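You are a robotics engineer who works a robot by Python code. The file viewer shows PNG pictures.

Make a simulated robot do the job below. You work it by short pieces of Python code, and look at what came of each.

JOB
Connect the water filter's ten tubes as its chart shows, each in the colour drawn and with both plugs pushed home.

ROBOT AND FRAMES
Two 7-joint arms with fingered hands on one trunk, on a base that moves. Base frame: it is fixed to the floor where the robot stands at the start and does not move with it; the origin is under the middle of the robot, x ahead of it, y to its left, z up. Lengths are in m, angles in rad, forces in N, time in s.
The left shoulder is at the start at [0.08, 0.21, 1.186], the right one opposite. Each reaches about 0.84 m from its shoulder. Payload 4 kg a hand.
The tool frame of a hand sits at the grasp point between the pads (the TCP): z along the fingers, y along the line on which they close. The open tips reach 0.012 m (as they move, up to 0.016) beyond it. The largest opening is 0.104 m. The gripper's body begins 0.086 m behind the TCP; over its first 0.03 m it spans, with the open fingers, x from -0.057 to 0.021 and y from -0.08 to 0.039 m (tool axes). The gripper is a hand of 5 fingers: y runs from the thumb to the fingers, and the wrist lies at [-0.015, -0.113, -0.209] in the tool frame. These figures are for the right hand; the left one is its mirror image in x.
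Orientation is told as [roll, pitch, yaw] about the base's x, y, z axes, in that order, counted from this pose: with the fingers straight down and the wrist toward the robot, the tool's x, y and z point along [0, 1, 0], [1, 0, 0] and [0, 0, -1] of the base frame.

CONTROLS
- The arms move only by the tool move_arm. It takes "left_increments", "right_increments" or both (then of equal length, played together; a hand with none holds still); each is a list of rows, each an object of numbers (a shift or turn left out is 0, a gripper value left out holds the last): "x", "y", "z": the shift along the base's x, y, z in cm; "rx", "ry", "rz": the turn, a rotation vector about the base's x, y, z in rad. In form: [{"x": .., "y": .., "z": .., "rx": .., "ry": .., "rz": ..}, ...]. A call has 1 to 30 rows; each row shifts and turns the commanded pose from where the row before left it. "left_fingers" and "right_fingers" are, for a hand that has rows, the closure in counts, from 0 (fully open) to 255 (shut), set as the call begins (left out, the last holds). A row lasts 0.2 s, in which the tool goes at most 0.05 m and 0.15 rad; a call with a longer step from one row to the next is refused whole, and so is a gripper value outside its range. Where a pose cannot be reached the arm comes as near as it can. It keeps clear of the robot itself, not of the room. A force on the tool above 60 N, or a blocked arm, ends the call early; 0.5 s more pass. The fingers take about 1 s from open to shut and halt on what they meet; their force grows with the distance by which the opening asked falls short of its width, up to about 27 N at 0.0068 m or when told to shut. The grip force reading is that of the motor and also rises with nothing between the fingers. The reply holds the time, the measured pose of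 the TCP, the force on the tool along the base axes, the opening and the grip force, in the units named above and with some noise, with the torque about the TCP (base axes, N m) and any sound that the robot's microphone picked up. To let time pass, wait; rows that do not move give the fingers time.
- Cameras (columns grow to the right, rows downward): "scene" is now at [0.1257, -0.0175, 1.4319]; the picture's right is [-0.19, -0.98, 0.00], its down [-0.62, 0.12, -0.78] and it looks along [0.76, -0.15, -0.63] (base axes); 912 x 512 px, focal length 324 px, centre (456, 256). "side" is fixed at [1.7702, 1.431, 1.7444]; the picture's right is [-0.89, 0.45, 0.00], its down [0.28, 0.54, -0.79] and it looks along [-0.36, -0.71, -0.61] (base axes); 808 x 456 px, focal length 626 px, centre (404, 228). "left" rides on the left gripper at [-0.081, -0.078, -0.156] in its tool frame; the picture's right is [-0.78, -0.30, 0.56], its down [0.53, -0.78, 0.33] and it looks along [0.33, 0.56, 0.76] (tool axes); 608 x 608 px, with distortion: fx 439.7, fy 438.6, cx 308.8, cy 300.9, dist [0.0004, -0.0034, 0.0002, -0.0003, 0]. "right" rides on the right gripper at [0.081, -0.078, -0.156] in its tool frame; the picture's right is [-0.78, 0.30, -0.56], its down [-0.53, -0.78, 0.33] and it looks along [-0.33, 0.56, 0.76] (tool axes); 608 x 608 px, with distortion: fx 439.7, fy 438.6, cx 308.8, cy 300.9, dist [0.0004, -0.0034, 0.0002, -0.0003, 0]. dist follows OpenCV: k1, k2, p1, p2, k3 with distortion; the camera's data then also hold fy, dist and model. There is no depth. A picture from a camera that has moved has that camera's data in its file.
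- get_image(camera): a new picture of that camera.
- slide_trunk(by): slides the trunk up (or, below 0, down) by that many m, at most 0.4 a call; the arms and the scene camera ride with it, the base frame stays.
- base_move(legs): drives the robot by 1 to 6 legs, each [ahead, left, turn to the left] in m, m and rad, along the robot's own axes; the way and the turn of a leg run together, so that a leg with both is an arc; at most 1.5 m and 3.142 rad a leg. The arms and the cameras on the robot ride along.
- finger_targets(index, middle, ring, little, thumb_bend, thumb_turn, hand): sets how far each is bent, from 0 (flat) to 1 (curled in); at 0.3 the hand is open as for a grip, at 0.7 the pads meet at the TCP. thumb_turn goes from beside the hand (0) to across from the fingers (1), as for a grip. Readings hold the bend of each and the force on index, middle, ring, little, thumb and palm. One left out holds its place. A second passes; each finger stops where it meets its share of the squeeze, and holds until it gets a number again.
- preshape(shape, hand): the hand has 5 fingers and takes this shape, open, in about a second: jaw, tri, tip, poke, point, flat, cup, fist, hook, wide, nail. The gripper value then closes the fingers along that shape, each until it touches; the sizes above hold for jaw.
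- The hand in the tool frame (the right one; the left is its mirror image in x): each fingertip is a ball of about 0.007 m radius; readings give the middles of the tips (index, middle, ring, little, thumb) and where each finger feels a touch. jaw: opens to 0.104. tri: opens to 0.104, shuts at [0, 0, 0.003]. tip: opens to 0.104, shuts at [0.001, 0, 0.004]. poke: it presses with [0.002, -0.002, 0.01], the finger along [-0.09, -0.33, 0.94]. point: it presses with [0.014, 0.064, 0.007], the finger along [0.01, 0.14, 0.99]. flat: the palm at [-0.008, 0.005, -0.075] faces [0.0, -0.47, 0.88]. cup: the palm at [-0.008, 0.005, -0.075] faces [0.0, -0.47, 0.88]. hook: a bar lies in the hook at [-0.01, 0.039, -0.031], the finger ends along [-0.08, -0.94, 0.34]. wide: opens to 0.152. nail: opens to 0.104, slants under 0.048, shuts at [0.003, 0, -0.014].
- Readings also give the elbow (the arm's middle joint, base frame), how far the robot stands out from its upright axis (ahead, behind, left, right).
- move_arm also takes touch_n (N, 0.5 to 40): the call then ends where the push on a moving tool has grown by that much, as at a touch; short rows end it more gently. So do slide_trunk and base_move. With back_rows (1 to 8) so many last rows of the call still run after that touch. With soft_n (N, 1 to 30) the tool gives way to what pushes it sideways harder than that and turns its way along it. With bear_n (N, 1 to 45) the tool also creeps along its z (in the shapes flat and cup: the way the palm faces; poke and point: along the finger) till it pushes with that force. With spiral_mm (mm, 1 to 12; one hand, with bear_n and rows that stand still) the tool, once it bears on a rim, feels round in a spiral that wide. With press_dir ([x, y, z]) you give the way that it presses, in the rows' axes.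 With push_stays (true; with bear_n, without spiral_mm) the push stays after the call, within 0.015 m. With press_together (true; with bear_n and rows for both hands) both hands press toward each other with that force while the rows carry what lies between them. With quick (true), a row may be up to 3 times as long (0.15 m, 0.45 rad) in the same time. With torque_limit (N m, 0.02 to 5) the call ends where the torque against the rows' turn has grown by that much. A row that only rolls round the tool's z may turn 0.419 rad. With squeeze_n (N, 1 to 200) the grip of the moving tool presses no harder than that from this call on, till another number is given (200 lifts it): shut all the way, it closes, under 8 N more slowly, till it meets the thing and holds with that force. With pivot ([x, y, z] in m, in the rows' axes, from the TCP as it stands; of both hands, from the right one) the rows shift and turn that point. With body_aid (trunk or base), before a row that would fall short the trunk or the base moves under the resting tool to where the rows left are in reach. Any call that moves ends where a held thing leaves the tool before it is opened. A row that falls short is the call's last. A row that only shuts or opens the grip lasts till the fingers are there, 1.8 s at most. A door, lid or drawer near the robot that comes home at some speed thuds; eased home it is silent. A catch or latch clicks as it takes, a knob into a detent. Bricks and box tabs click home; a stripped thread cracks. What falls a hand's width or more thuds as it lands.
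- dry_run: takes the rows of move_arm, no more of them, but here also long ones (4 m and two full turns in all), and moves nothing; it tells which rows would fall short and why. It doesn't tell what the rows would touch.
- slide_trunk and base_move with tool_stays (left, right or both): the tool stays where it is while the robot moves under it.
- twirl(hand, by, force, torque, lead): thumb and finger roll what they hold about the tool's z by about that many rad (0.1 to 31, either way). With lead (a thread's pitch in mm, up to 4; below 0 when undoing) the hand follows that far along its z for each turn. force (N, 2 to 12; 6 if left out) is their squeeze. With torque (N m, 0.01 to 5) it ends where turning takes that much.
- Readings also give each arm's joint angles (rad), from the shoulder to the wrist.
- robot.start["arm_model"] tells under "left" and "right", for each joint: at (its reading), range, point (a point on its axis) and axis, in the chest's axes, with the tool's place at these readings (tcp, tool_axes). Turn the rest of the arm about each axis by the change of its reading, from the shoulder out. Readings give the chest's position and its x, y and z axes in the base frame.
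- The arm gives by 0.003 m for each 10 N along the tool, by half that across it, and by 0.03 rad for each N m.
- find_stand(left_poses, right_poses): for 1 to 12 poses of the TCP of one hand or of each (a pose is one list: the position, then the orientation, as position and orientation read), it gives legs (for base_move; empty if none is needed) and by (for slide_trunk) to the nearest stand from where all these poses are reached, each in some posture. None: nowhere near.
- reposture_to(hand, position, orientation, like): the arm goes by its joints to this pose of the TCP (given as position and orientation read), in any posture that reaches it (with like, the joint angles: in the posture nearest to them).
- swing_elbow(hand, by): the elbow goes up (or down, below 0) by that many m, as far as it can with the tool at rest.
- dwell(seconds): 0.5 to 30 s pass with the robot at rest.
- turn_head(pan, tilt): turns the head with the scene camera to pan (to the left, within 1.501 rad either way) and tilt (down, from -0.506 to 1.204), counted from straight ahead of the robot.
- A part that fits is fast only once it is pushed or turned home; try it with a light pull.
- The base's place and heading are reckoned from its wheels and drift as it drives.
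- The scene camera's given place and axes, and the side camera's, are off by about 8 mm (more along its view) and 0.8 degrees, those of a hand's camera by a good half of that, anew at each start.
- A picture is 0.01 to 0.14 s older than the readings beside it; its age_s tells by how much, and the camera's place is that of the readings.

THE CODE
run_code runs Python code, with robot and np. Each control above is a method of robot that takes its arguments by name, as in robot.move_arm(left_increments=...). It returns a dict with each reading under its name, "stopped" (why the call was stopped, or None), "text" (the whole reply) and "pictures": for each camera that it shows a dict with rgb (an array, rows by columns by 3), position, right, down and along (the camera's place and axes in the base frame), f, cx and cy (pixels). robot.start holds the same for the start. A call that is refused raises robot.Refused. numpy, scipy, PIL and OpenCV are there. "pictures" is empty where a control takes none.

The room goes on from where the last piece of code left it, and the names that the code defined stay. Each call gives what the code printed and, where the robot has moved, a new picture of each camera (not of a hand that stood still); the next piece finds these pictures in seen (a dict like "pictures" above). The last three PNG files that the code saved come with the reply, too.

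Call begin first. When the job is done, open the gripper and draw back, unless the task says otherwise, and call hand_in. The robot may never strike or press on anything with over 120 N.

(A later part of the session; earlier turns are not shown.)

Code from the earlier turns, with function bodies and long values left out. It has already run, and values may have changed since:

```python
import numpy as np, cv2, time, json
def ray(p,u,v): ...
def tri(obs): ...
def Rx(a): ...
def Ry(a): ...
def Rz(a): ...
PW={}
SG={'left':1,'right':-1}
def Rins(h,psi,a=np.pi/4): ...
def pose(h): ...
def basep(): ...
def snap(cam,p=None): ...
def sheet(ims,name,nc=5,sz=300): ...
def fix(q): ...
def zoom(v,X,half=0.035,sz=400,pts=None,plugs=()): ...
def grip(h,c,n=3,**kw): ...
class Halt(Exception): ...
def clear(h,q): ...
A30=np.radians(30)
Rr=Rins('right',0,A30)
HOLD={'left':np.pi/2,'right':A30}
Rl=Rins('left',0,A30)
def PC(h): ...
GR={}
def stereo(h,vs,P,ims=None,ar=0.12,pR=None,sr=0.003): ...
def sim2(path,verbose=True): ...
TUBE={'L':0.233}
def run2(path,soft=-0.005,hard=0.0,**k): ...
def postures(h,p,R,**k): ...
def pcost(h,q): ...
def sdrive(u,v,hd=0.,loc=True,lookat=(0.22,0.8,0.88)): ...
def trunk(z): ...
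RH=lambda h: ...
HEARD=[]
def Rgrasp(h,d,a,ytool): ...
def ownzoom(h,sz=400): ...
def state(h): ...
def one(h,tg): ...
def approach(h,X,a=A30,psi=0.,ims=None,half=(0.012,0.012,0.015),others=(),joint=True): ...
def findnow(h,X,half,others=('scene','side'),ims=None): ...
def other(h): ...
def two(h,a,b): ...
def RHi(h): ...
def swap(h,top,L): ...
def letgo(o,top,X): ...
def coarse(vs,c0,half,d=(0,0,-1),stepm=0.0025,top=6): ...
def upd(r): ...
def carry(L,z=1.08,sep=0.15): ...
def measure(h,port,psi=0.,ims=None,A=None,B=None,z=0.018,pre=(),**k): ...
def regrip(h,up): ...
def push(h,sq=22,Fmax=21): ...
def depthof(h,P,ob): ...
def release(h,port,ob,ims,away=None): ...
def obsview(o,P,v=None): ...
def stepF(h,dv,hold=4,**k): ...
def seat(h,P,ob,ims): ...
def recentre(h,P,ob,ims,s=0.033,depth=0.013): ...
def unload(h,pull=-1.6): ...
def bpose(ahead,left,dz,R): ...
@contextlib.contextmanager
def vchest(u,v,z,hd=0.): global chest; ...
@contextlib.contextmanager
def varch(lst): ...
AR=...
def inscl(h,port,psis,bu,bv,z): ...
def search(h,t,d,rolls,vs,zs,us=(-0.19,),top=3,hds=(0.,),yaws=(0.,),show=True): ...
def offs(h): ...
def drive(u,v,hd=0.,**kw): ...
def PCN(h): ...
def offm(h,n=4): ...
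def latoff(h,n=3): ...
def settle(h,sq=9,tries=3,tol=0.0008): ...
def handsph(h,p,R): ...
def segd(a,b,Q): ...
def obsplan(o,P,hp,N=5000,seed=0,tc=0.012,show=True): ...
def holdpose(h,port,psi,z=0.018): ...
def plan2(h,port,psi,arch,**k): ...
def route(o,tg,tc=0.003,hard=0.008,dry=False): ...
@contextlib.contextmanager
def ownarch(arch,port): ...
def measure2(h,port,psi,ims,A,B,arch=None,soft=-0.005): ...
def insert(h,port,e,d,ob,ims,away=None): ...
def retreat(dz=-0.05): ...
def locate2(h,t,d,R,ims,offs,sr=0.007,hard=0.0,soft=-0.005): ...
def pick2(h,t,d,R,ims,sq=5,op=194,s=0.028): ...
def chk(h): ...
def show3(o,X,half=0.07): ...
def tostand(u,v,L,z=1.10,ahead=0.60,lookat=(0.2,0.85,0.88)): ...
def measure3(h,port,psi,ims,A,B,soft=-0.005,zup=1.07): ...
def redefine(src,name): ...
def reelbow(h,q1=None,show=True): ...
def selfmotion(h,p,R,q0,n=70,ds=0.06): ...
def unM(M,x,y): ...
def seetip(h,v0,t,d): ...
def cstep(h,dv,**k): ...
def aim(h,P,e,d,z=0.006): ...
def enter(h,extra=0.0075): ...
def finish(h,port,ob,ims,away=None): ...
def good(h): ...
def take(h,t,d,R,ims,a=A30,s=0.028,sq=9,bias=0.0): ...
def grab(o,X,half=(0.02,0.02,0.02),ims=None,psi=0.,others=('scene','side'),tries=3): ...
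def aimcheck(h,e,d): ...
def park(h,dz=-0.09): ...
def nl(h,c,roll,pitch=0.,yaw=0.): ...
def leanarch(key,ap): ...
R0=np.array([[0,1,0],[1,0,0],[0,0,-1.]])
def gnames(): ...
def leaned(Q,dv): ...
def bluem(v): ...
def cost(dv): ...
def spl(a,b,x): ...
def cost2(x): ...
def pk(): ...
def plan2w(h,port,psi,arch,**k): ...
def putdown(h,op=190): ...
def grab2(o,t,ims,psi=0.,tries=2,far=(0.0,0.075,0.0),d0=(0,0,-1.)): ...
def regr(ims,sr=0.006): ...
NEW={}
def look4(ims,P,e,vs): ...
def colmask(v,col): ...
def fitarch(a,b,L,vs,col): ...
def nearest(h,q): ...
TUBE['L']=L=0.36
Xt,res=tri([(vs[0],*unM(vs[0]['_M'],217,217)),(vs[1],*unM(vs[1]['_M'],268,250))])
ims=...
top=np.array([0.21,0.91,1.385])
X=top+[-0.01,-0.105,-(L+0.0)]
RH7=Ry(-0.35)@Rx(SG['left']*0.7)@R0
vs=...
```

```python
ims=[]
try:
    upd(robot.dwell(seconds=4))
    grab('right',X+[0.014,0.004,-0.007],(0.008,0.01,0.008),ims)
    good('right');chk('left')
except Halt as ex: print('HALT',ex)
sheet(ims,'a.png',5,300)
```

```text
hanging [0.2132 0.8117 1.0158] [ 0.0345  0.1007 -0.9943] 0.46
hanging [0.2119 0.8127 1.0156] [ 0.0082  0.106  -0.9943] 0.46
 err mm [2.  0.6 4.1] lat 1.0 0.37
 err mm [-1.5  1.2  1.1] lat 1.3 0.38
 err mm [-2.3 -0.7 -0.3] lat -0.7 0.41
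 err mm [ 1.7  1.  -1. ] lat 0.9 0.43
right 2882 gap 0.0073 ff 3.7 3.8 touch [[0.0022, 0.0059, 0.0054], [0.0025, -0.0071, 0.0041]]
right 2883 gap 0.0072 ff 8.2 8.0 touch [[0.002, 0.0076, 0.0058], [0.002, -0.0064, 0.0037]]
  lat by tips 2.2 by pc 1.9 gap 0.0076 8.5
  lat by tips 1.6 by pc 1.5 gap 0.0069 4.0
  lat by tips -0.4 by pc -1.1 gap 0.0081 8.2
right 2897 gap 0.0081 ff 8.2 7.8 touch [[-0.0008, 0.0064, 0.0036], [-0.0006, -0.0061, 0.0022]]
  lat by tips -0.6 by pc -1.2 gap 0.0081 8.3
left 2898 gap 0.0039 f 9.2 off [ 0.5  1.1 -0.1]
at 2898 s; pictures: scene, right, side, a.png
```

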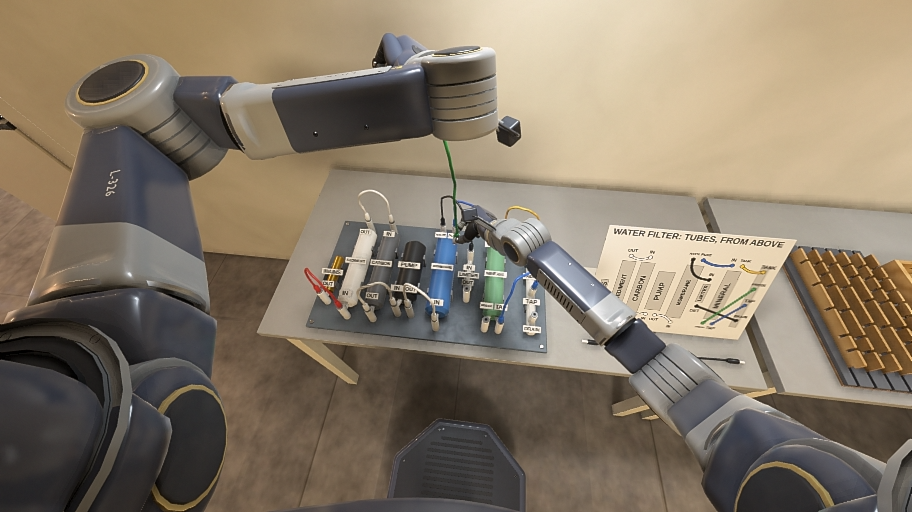

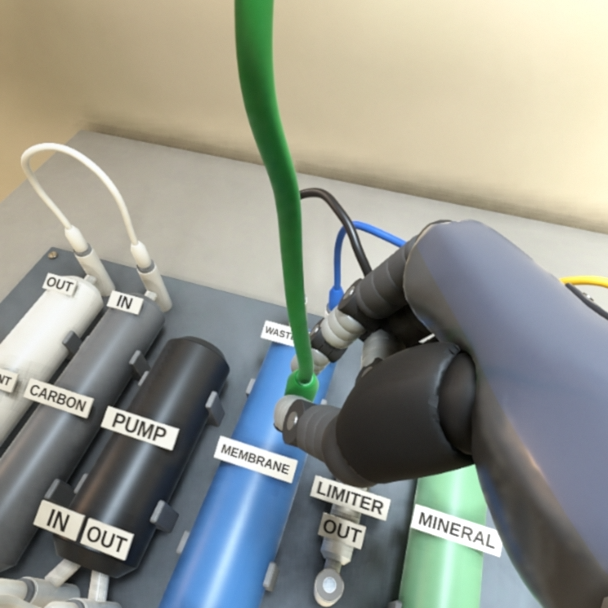

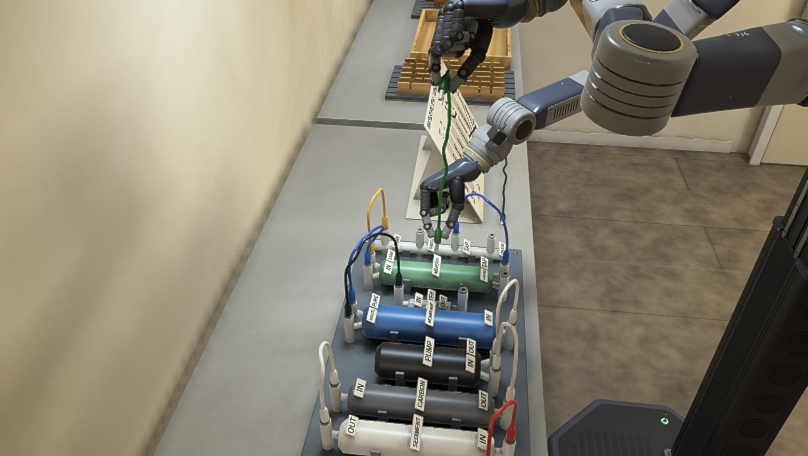

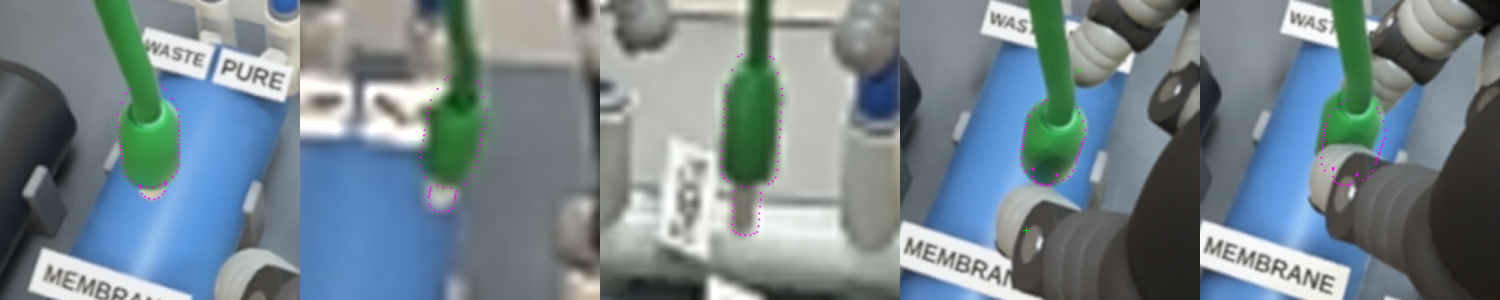

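```python
ims=[]
try:
    TUBE['L']=0.40
    pl_,Rl_=pose('left');pr_,Rr_=pose('right')
    run2([((pl_+[0,0,-0.04],Rx(-0.3)@Rl_),(pr_+[0,-0.02,0.04],Rr_))],ds=0.02,quiet=True)
    TUBE['L']=L
    carry(L,z=1.14)
    c=(pose('left')[0]+pose('right')[0])/2
    run2([((c+[0,0.07,0],Rz(-0.25)@Rl),(c-[0,0.07,0],Rz(0.25)@Rr))],ds=0.02,hold=3,quiet=True)
    for hh in SG: chk(hh)
    regr(ims)
except Halt as ex: print('HALT',ex)
TUBE['L']=L
sheet(ims,'a.png',4,400)
```

```text
left 2903 gap 0.004 f 9.4 off [0.3 1.  0.5]
right 2903 gap 0.0077 f 8.2 off [-0.3  0.6 -0.4]
left s 0.0307 off axis 0.0040 [ 0.438 -0.027  0.898] [0.482 0.049 0.875] 0.3
right s 0.0323 off axis 0.0048 [-0.525  0.012  0.851] [-0.476  0.096  0.874] 0.32
at 2903 s; pictures: scene, right, left, side, a.png
```

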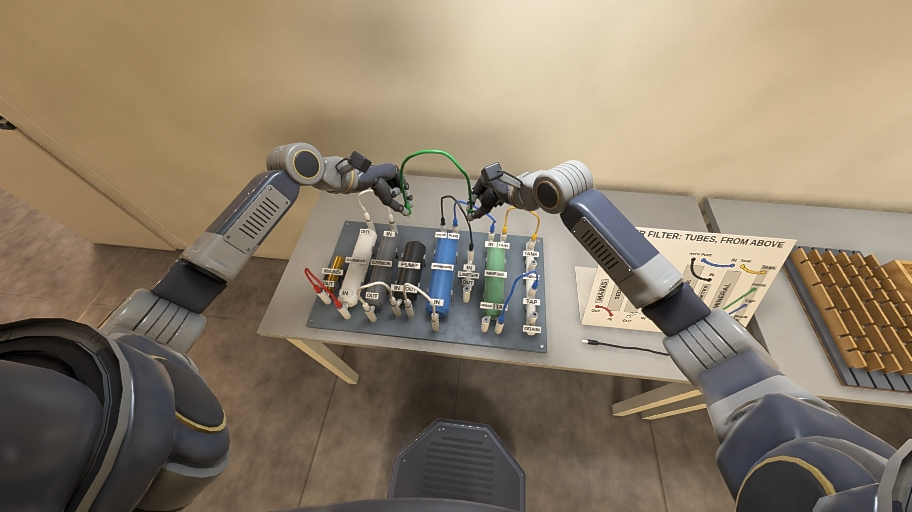

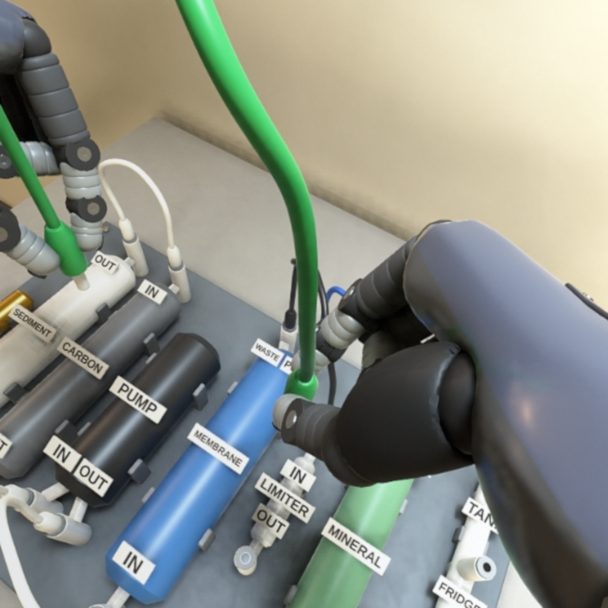

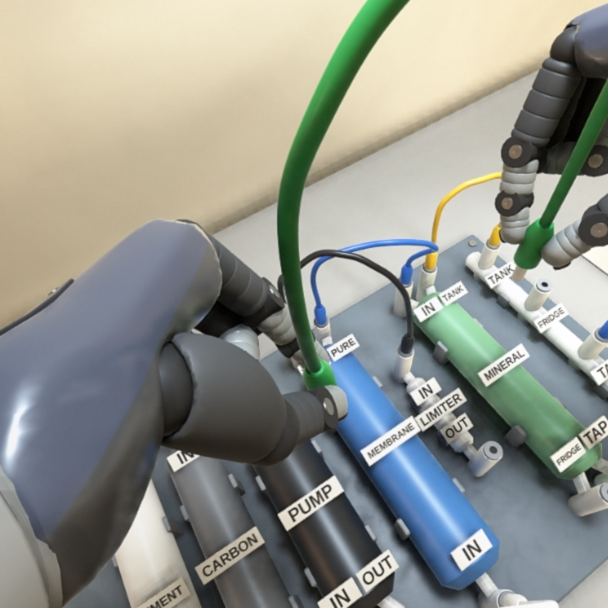

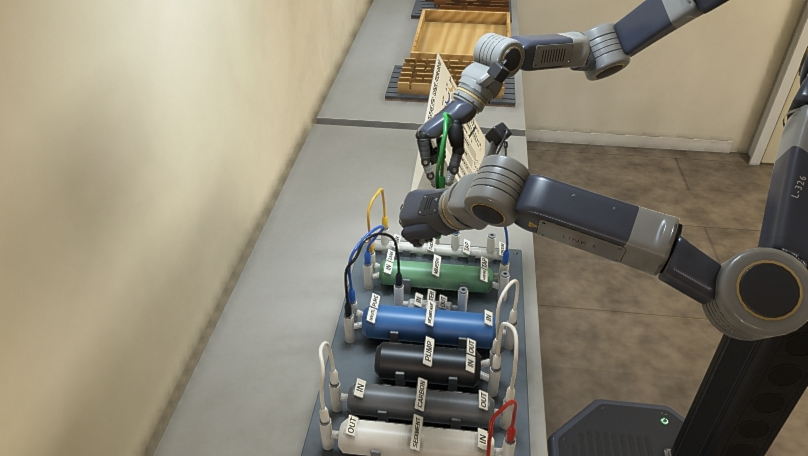

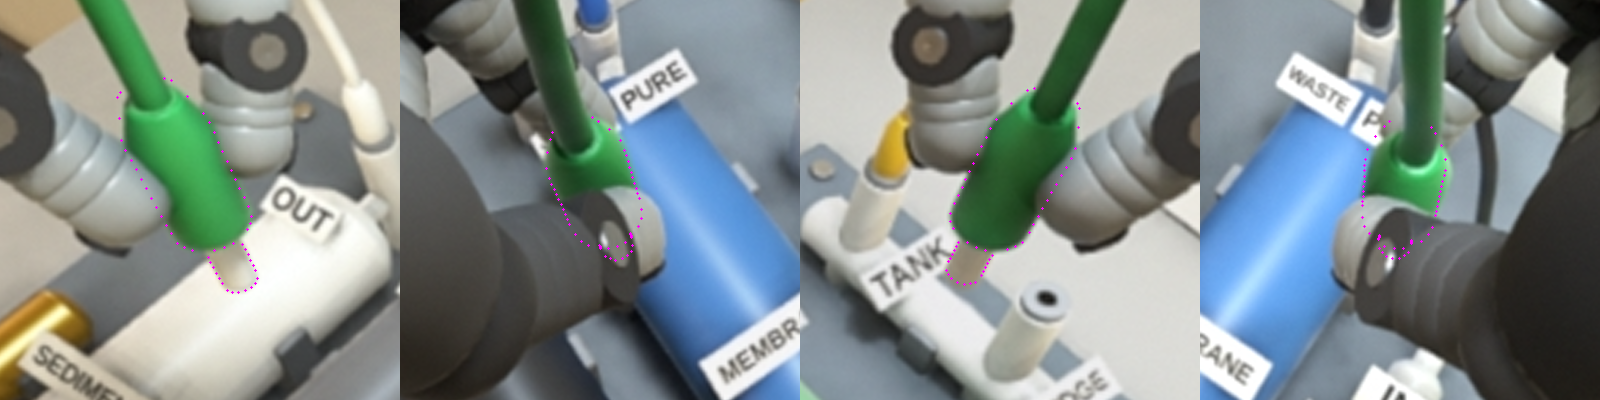

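```python
for hh in SG:
    t1,d1=NEW[hh];s_=(t1-PC(hh))@d1;GR[hh]=((PC(hh)+s_*d1+t1)/2,d1)
k='green';print(AR[k])
for ub in (-0.44,-0.40,-0.36):
  for vb in (0.62,0.68):
    with vchest(ub,vb,1.39):
        for hh,pt,pss in (('left','min_fr',(-0.2,0.1,0.4)),('right','fridge',(0.0,-0.2,-0.4,-0.6))):
            out=[]
            for ps in pss:
                hp=holdpose(hh,pt,ps,-0.014);qs=postures(hh,*hp)
                if not qs: out.append((ps,None));continue
                q=min(qs,key=lambda q:pcost(hh,q));c=clear(hh,q);out.append((ps,round(pcost(hh,q),2),float(c[2].round(3)),float(c[4].round(3)),float(q[3].round(2)),float(q[6].round(2))))
            print(ub,vb,hh,out)
```

```text
('min_fr', 'fridge', 0.36)
-0.44 0.62 left [(-0.2, np.float64(0.04), 0.268, 0.024, 1.24, -0.1), (0.1, np.float64(0.08), 0.276, 0.032, 1.37, 0.6), (0.4, np.float64(0.1), 0.284, 0.039, 1.43, 1.78)]
-0.44 0.62 right [(0.0, None), (-0.2, np.float64(0.65), 0.036, 0.023, 0.19, 0.3), (-0.4, np.float64(0.3), 0.041, 0.019, 0.34, 1.44), (-0.6, np.float64(0.33), 0.05, 0.016, 0.37, 1.94)]
-0.44 0.68 left [(-0.2, np.float64(0.04), 0.268, 0.024, 1.23, 0.16), (0.1, np.float64(0.06), 0.276, 0.032, 1.34, 0.94), (0.4, np.float64(0.08), 0.284, 0.039, 1.37, 1.59)]
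-0.44 0.68 right [(0.0, None), (-0.2, np.float64(0.29), 0.036, 0.023, 0.29, 0.16), (-0.4, np.float64(0.1), 0.041, 0.019, 0.46, 1.28), (-0.6, np.float64(0.1), 0.05, 0.016, 0.51, 1.87)]
-0.4 0.62 left [(-0.2, np.float64(0.07), 0.268, 0.024, 1.39, 1.0), (0.1, np.float64(0.11), 0.276, 0.032, 1.5, 1.34), (0.4, np.float64(0.12), 0.284, 0.039, 1.55, 1.94)]
-0.4 0.62 right [(0.0, np.float64(0.41), 0.022, 0.029, 0.46, 0.1), (-0.2, np.float64(0.15), 0.036, 0.023, 0.61, 1.11), (-0.4, np.float64(0.11), 0.041, 0.019, 0.68, 1.77), (-0.6, np.float64(0.13), 0.05, 0.016, 0.69, 2.09)]
-0.4 0.68 left [(-0.2, np.float64(0.06), 0.268, 0.024, 1.38, 0.68), (0.1, np.float64(0.09), 0.276, 0.032, 1.47, 1.54), (0.4, np.float64(0.1), 0.284, 0.039, 1.49, 2.0)]
-0.4 0.68 right [(0.0, np.float64(0.37), 0.022, 0.029, 0.49, -0.12), (-0.2, np.float64(0.12), 0.036, 0.023, 0.66, 0.82), (-0.4, np.float64(0.07), 0.041, 0.019, 0.76, 1.26), (-0.6, np.float64(0.05), 0.05, 0.016, 0.79, 2.04)]
-0.36 0.62 left [(-0.2, np.float64(0.11), 0.268, 0.024, 1.51, 0.52), (0.1, np.float64(0.16), 0.276, 0.032, 1.61, 1.62), (0.4, np.float64(0.2), 0.284, 0.039, 1.65, 2.07)]
-0.36 0.62 right [(0.0, np.float64(0.36), 0.022, 0.029, 0.76, 0.6), (-0.2, np.float64(0.13), 0.036, 0.023, 0.86, 1.09), (-0.4, np.float64(0.08), 0.041, 0.019, 0.91, 1.95), (-0.6, np.float64(0.07), 0.05, 0.016, 0.92, 2.2)]
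-0.36 0.68 left [(-0.2, np.float64(0.08), 0.268, 0.024, 1.51, 0.93), (0.1, np.float64(0.11), 0.276, 0.032, 1.58, 1.74), (0.4, np.float64(0.11), 0.284, 0.039, 1.59, 2.12)]
-0.36 0.68 right [(0.0, np.float64(0.35), 0.022, 0.029, 0.78, 0.16), (-0.2, np.float64(0.11), 0.036, 0.023, 0.91, 0.81), (-0.4, np.float64(0.06), 0.041, 0.019, 0.98, 1.43), (-0.6, np.float64(0.05), 0.05, 0.016, 1.0, 1.84)]
at 2903 s; pictures: none, as the robot has not moved
```

```python
try:
    b=basep();c=np.array([b[0]+0.57,b[1],1.15])
    run2([((c+[0,0.085,0],Rl),(c-[0,0.085,0],Rr))],ds=0.025,quiet=True)
    for hh in SG: reelbow(hh,show=False)
    sdrive(-0.39,0.68,0,lookat=(0.15,0.68,0.88))
    trunk(1.40)
    for hh in SG: chk(hh)
    for hh,pt,ps in (('right','fridge',-0.35),('left','min_fr',0.1)):
        try: 
            A,B=obsplanw(other(hh),PW[pt],holdpose(hh,pt,ps),N=14000,umax=215,dumax=0.03,minsep=0.11,tc=0.018)
            if hh=='right': AB=(A,B)
        except Halt as ex: print(hh,ex)
except Halt as ex: print('HALT',ex)
print(pose('left')[0],pose('right')[0],basep())
```

```text
loc 4 [ 0.0007  0.0004 -0.    ] med px 0.08 out 0
base [-0.3888  0.6804 -0.0016] chest z 1.46
left 2910 gap 0.004 f 9.6 off [ 0.5  0.3 -0.5]
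right 2910 gap 0.0086 f 8.8 off [-0.8  1.3 -1. ]
obs 250 angle 0.75 [(array([-0.057,  0.2  ,  0.055]), np.float64(1.43), np.float64(1.03)), (array([-0.091,  0.096,  0.092]), np.float64(1.62), np.float64(0.28))]
obs 250 angle 0.77 [(array([ 0.009, -0.125,  0.062]), np.float64(1.39), np.float64(-1.08)), (array([-0.079, -0.084,  0.048]), np.float64(1.4), np.float64(-0.31))]
[0.1786 0.7644 1.091 ] [0.1784 0.5952 1.0895] [-0.3888  0.6804 -0.0016]
at 2910 s; pictures: scene, right, left, side
```

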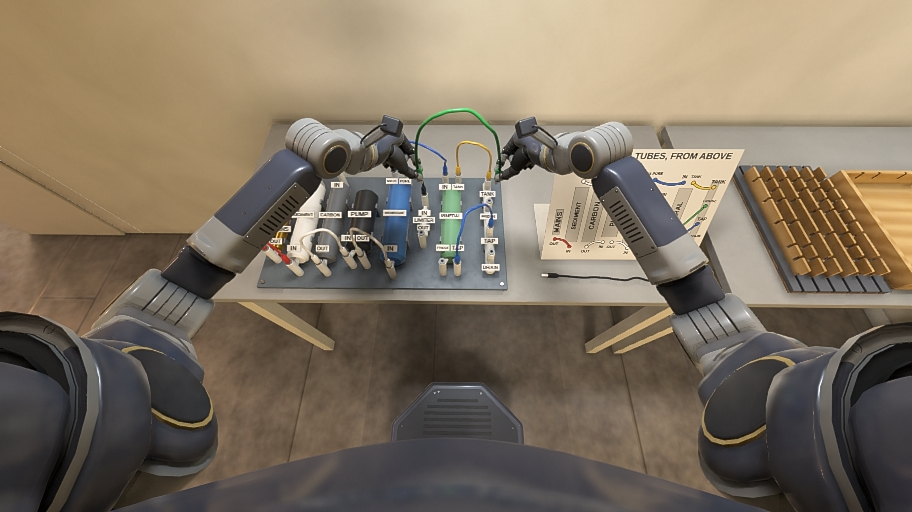

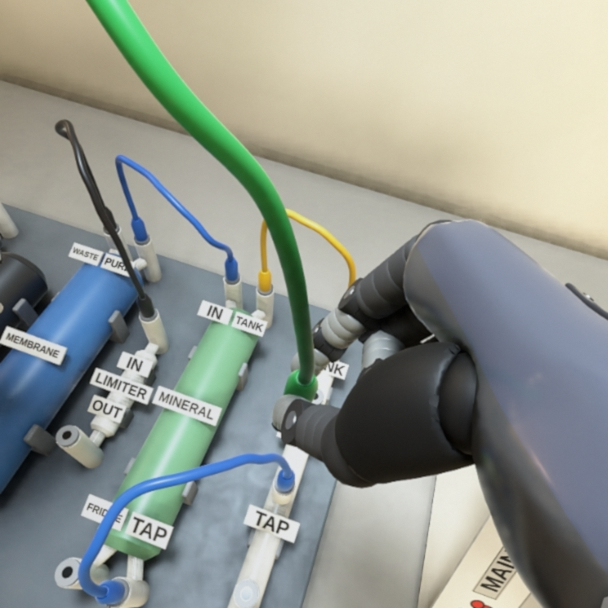

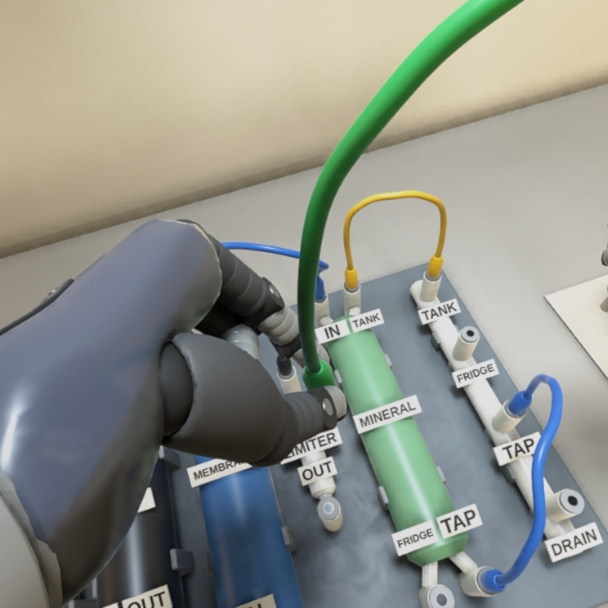

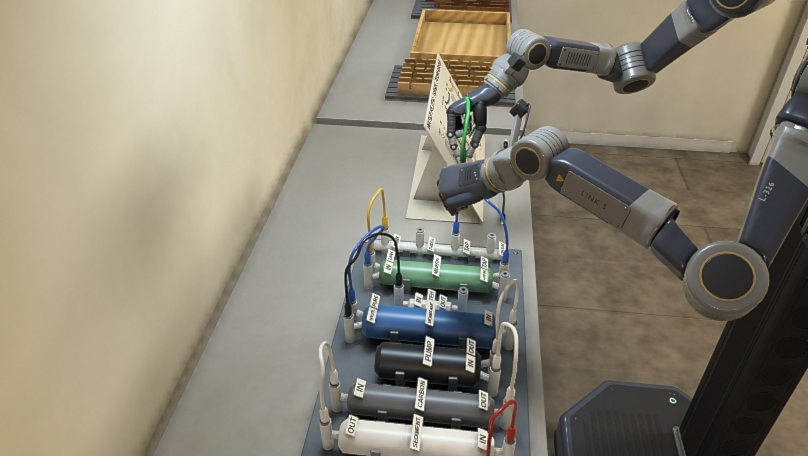

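```python
h,o='right','left';port='fridge';psi=-0.35;ims=[];A,B=AB
try:
    P,e,d,oa,ob=measure3(h,port,psi,ims,A,B,zup=1.08,soft=0.0)
    aimcheck(h,e,d)
    for hh in SG: chk(hh)
except Halt as ex: print('HALT',ex)
if ims: look4(ims,P,e,(oa,ob));sheet(ims,'a.png',2,500)
```

```text
stereo tip-port [ 2.6  2.9 19.8] kin [ 0.6 -0.5 16.1] d [ 0.055 -0.004 -0.999] 0.34
after straightening 0.0 [0.1   0.019 0.037 0.359 0.022] [ 0.29  0.7  -1.02  0.74  0.48 -0.47  1.02]
left 2917 gap 0.004 f 9.3 off [0.2 1.4 0.1]
right 2917 gap 0.0087 f 8.7 off [-0.8  1.2 -1.3]
at 2917 s; pictures: scene, right, left, side, a.png
```

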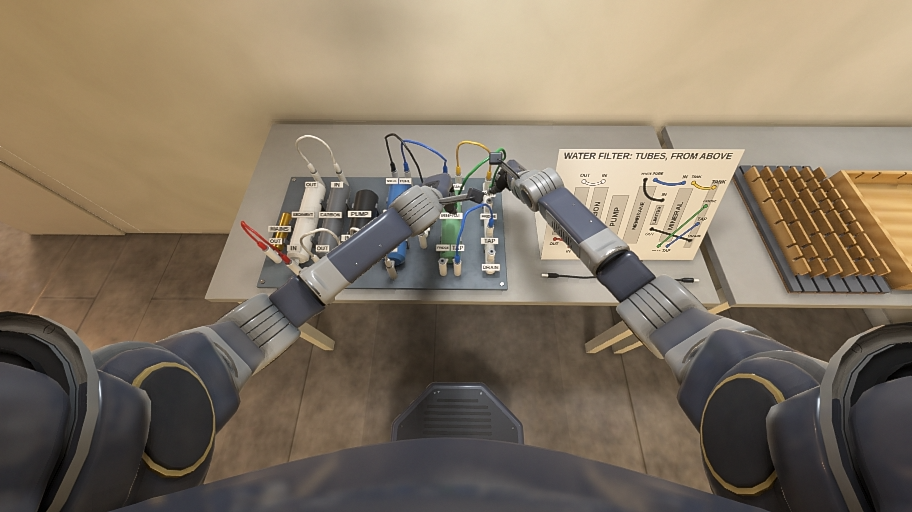

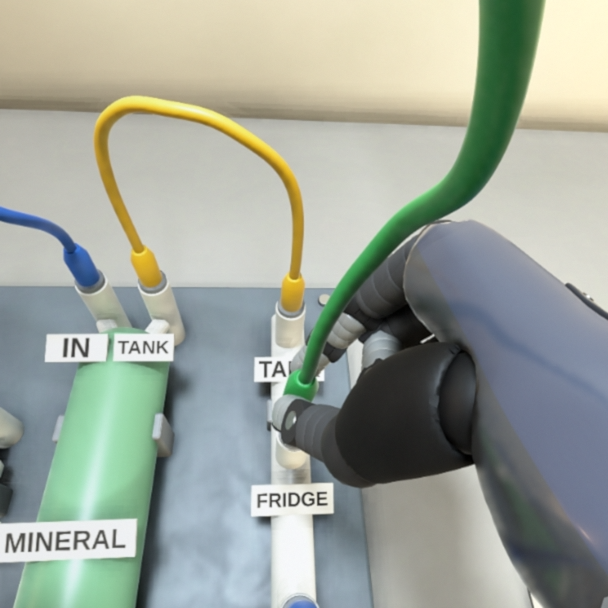

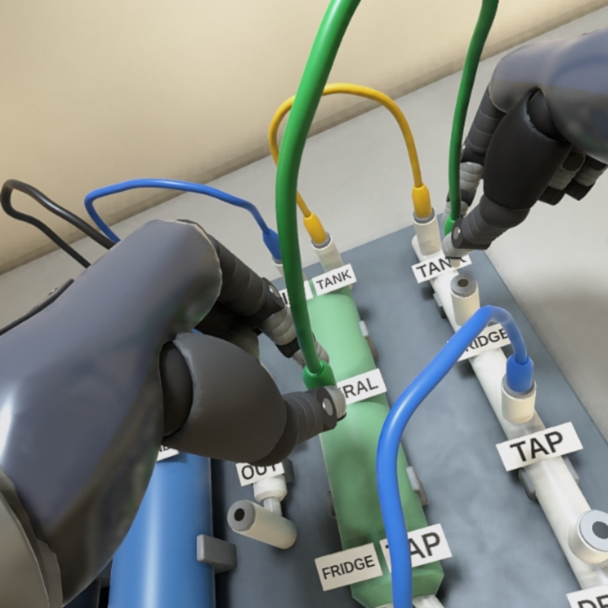

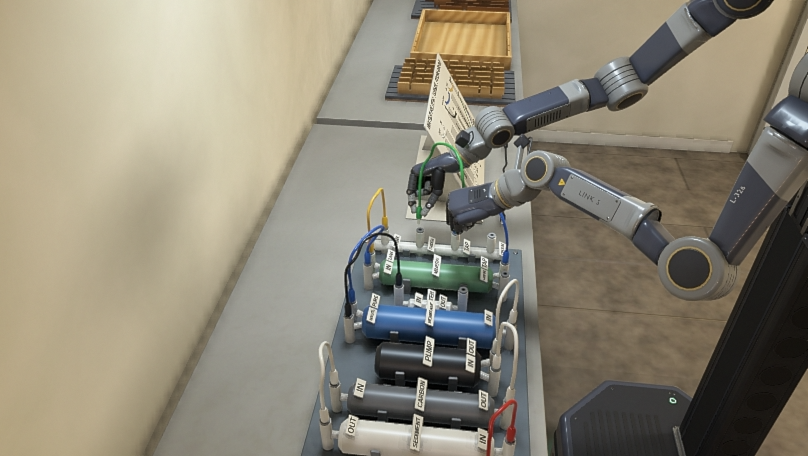

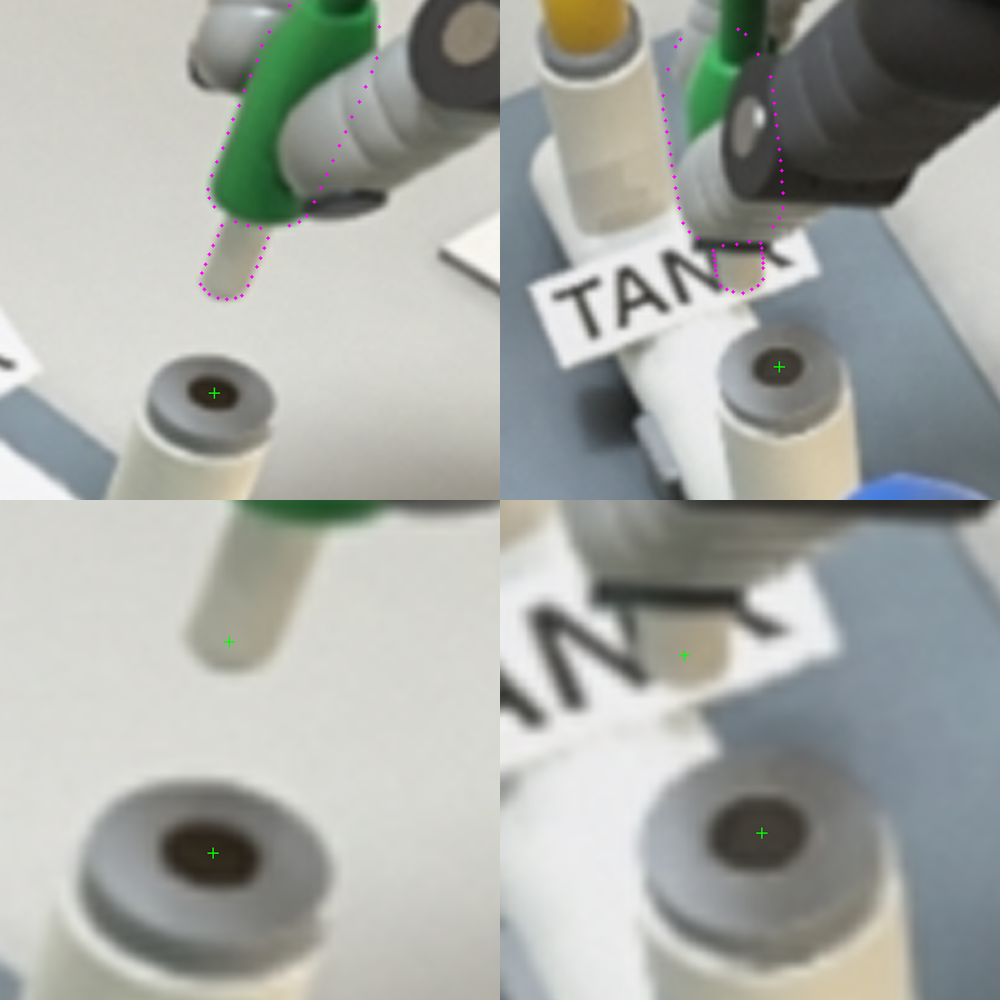

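```python
ims=[]
d=np.array([0.015,0.06,-1.]);d/=np.linalg.norm(d)
try:
    aimcheck(h,e,d)
    insert(h,port,e+np.array([-0.0002,-0.0002,0]),d,ob,ims);chk(o)
except Halt as ex: print('HALT',ex)
sheet(ims,'a.png',4,300);print(HEARD[-2:],pose(h)[0])
```

```text
after straightening 0.0 [0.103 0.02  0.044 0.362 0.019] [ 0.27  0.67 -1.    0.78  0.29 -0.49  1.12]
 check side/up [ 0.25 -1.  ]
 enter [(np.float64(4.5), -0.1), (np.float64(3.0), -0.2), (np.float64(1.5), 0.2), (np.float64(0.0), 0.2), (np.float64(-1.5), 1.1), (np.float64(-3.0), 1.3), (np.float64(-4.5), 2.6), (np.float64(-6.0), 4.3), (np.float64(-7.5), 5.6), (np.float64(-9.0), 6.2), (np.float64(-10.5), 3.9), (np.float64(-12.0), 5.5), (np.float64(-13.5), 6.9)] onset -2.9
 recentre [3.3, 1.1, 2.3, 0.2]
 grip 19.2 [[0.0007, 0.0048, 0.0046], [-0.0006, -0.0073, 0.0012]]
 push [([0, -3, -6], [-1, 1, 1], 20), ([1, -3, -7], [-1, 1, 3], 20), ([0, -5, -8], [-2, 2, 7], 20), ([0, -4, -9], [-2, 1, 10], 21), ([0, -3, -9], [-2, 1, 10], 21), ([0, -3, -11], [-1, 0, 11], 22), ([0, -3, -11], [-1, 0, 13], 22), ([-1, -3, -15], [0, 0, 10], 22)] ['heard: snap']
 unload [6.7, 4.6, 1.7, 0.2]
left 2959 gap 0.004 f 9.8 off [-0.9  0.6  0.9]
[(2600.8, 'heard: snap'), (2950.4, 'heard: snap')] [0.252  0.556  0.9332]
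at 2959 s; pictures: scene, right, side, a.png
```

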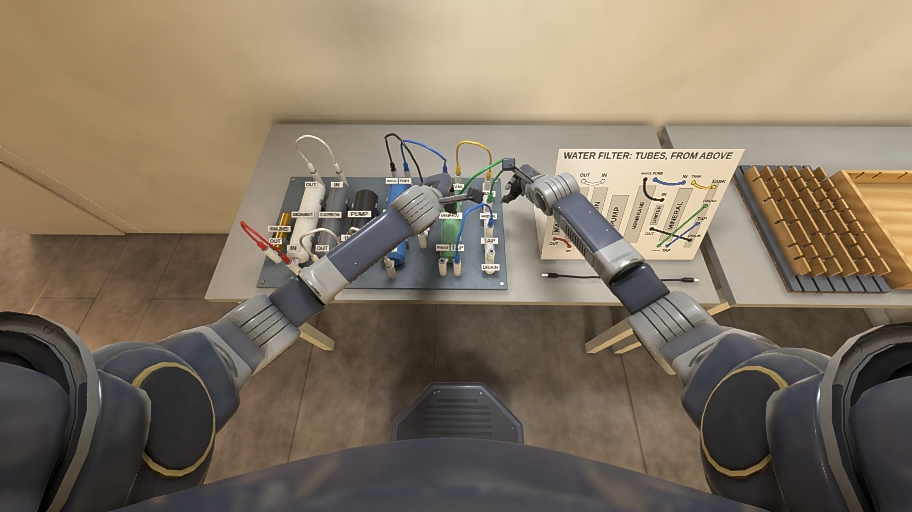

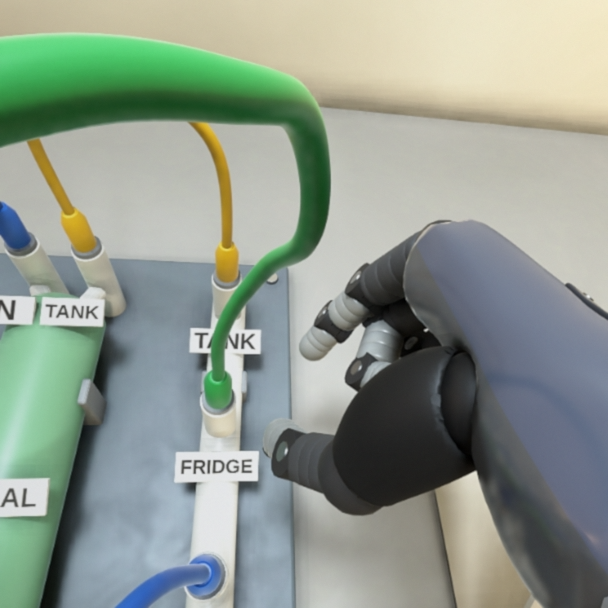

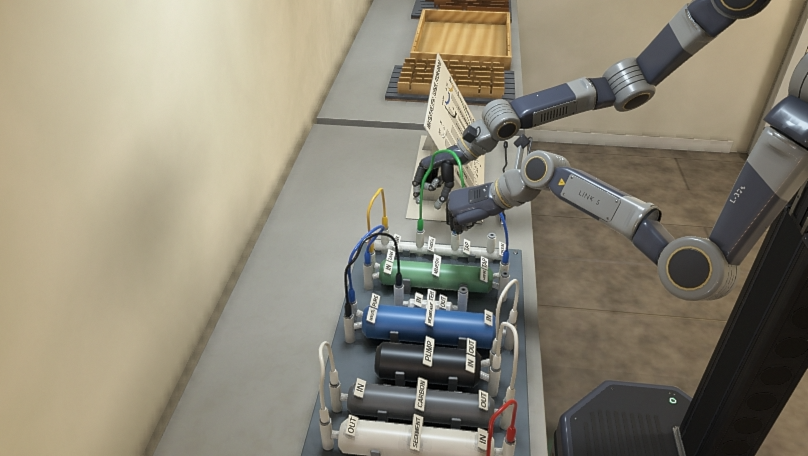

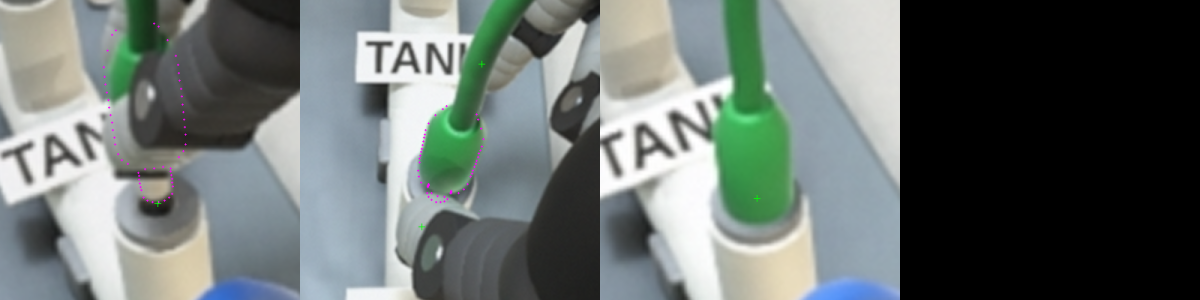

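```python
h,o='left','right';port='min_fr';psi=0.15;ims=[]
try:
    pl_,Rl_=pose('left');pr_,Rr_=pose('right');hp=holdpose(h,port,psi,0.05)
    pth=[one(h,(pl_+[-0.02,0.06,0.0],Rl_)),one(h,(hp[0]+[0,0.015,0],hp[1])),one(o,(pr_+[-0.03,0.0,0.03],Rr_)),one(o,(pr_+[-0.10,-0.005,0.05],Rr_)),one(o,(pr_+[-0.17,-0.005,0.04],Rr_))]
    sim2(pth);run2(pth,ds=0.02,quiet=True,soft=0.0,hard=0.01)
    A,B=plan2w(h,port,psi,AR[k],N=14000,dumax=0.03,tc=0.02)
    P,e,d,oa,ob=measure2(h,port,psi,ims,A,B,AR[k])
    aimcheck(h,e,d);chk(h)
except Halt as ex: print('HALT',ex)
if ims: look4(ims,P,e,(oa,ob));sheet(ims,'a.png',2,500)
```

```text
ik 0.0000 arms 0.094 tab/filt/chart/wall/tubes [0.184 0.098 0.261 0.458 0.042] span 0.000
ik 0.0000 arms 0.148 tab/filt/chart/wall/tubes [0.171 0.085 0.296 0.507 0.039] span 0.000
ik 0.0000 arms 0.155 tab/filt/chart/wall/tubes [0.151 0.078 0.019 0.389 0.036] span 0.000
ik 0.0000 arms 0.116 tab/filt/chart/wall/tubes [0.176 0.102 0.045 0.439 0.052] span 0.000
ik 0.0000 arms 0.094 tab/filt/chart/wall/tubes [0.176 0.103 0.099 0.509 0.07 ] span 0.000
obs 250 angle 0.85 [(array([ 0.021, -0.078,  0.046]), np.float64(1.22), np.float64(-1.12)), (array([-0.024, -0.09 ,  0.046]), np.float64(1.19), np.float64(-0.27))]
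port not seen right 0.65
stereo tip-port [-0.2  3.7 17.7] kin [-1.  2. 17.] d [-0.008  0.021 -1.   ] 0.34
after straightening 0.0001 [0.105 0.019 0.277 0.547 0.032] [ 1.22  0.36 -1.94  1.48 -0.02 -0.59  1.19]
left 2973 gap 0.004 f 9.5 off [-1.   0.5  0.8]
at 2973 s; pictures: scene, right, left, side, a.png
```

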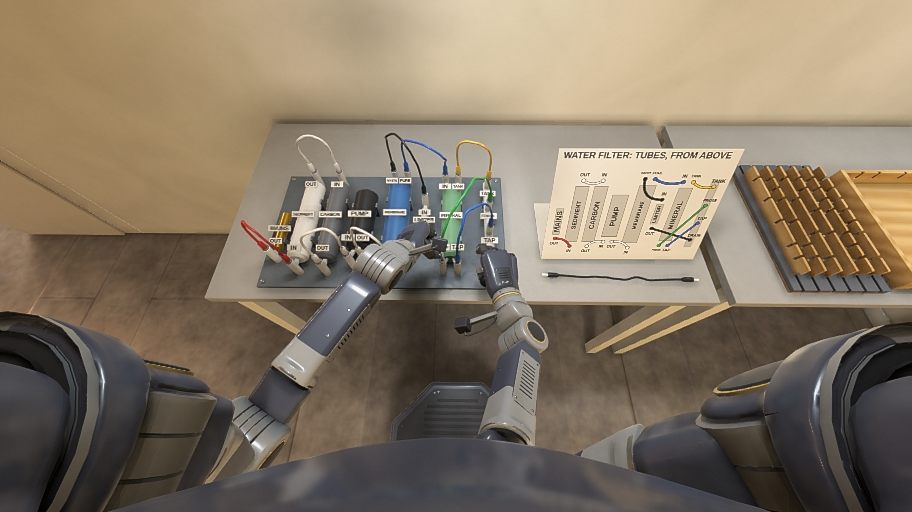

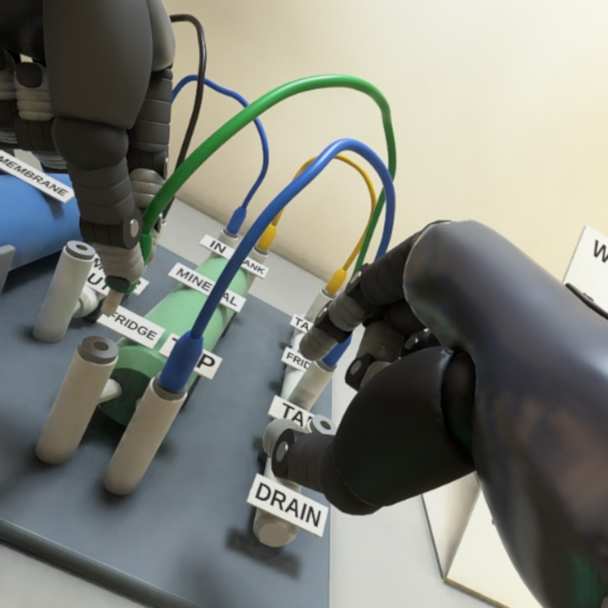

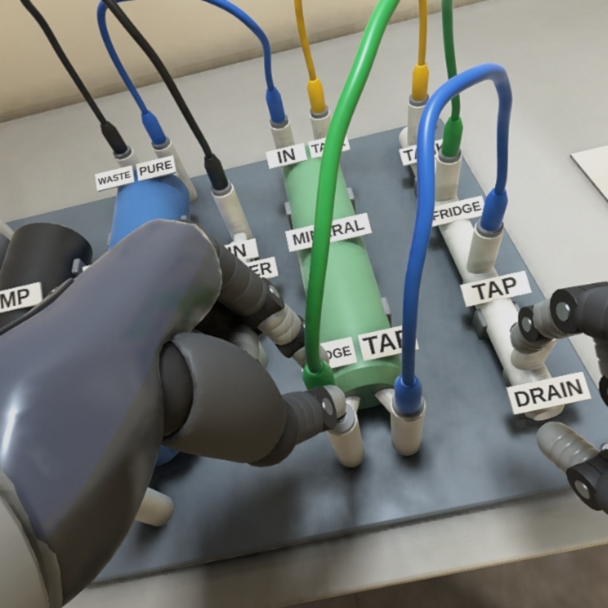

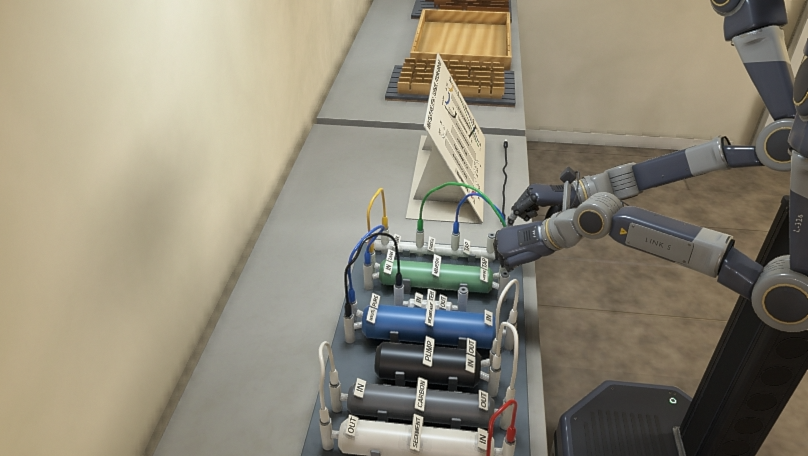

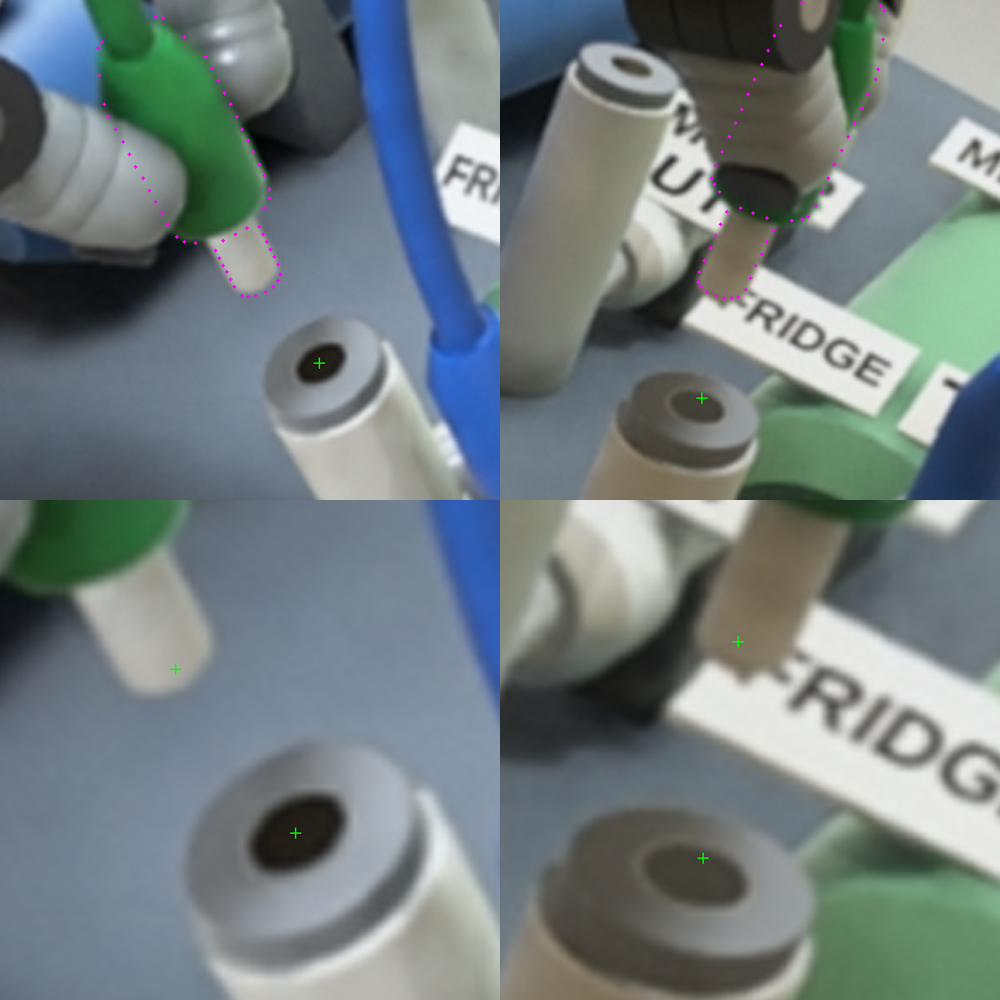

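```python
def handport(v,P,px,py):
    o_,d_=ray(v,*unM(v['_M'],px,py));Y=o_+d_*((P-o_)@d_);v['position']=v['position']-(Y-P);v['pshift']=v.get('pshift',0)+(Y-P);print('shift',(Y-P)*1000)
ua=unM(oa['_M'],167*0.8,(661-500)*0.8);ub=unM(ob['_M'],(742-500)*0.8,(645-500)*0.8)
handport(ob,P,(696-500)*0.8,(873-500)*0.8)
Xt,res=tri([(oa,*ua),(ob,*ub)]);print((Xt-P)*1000,res)
ims=[]
e,d=stereo(h,[oa,ob],P,ims,ar=0.2,sr=0.004)
look4(ims,P,e,(oa,ob));sheet(ims,'a.png',2,500)
```

```text
shift [-0.6748 -0.1867 -0.989 ]
[-0.6765  3.2028 19.321 ] [0.0, 0.0]
stereo tip-port [-0.2  3.6 18.5] kin [-1.  2. 17.] d [-0.008  0.028 -1.   ] 0.37
at 2973 s; pictures: a.png
```

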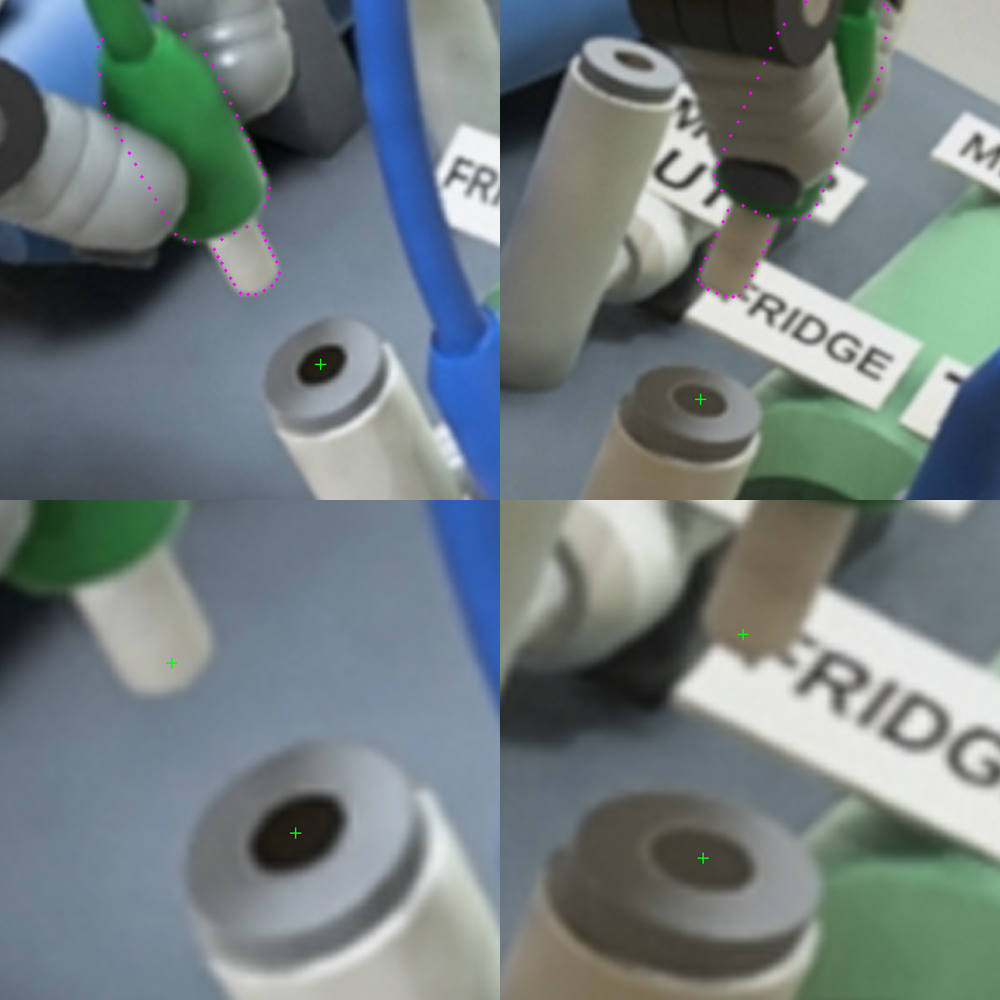

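```python
ims=[]
try:
    insert(h,port,np.array([-0.0005,0.0033,0.019]),d,ob,ims)
except Halt as ex: print('HALT',ex)
sheet(ims,'a.png',4,300);print(HEARD[-2:],pose(h)[0])
```

```text
check side/up [-1.25 -1.  ]
 check side/up [ 0.25 -1.5 ]
 enter [(np.float64(4.5), 0.0), (np.float64(3.0), -0.2), (np.float64(1.5), 0.3), (np.float64(0.0), 0.3), (np.float64(-1.5), -0.1), (np.float64(-3.0), 1.9), (np.float64(-4.5), 3.2), (np.float64(-6.0), 4.6), (np.float64(-7.5), 5.7), (np.float64(-9.0), 6.2), (np.float64(-10.5), 6.4)] onset -1.9
 recentre [1.4, -0.2]
 grip 19.6 [[-0.0016, 0.0066, 0.003], [0.0, -0.0062, 0.0029]]
 push [([0, 0, -5], [-1, 0, 3], 20), ([0, 0, -6], [-1, 1, 4], 20), ([0, 0, -6], [-2, 0, 7], 21), ([0, 1, -8], [-1, 0, 9], 21), ([0, 0, -9], [-2, 1, 11], 22), ([1, -1, -9], [-2, 2, 13], 22), ([-1, -1, -14], [0, 1, 10], 22)] ['heard: snap']
 unload [7.0, 3.9, 0.4]
[(2950.4, 'heard: snap'), (3001.9, 'heard: snap')] [0.0674 0.7557 0.9327]
at 3009 s; pictures: scene, left, side, a.png
```

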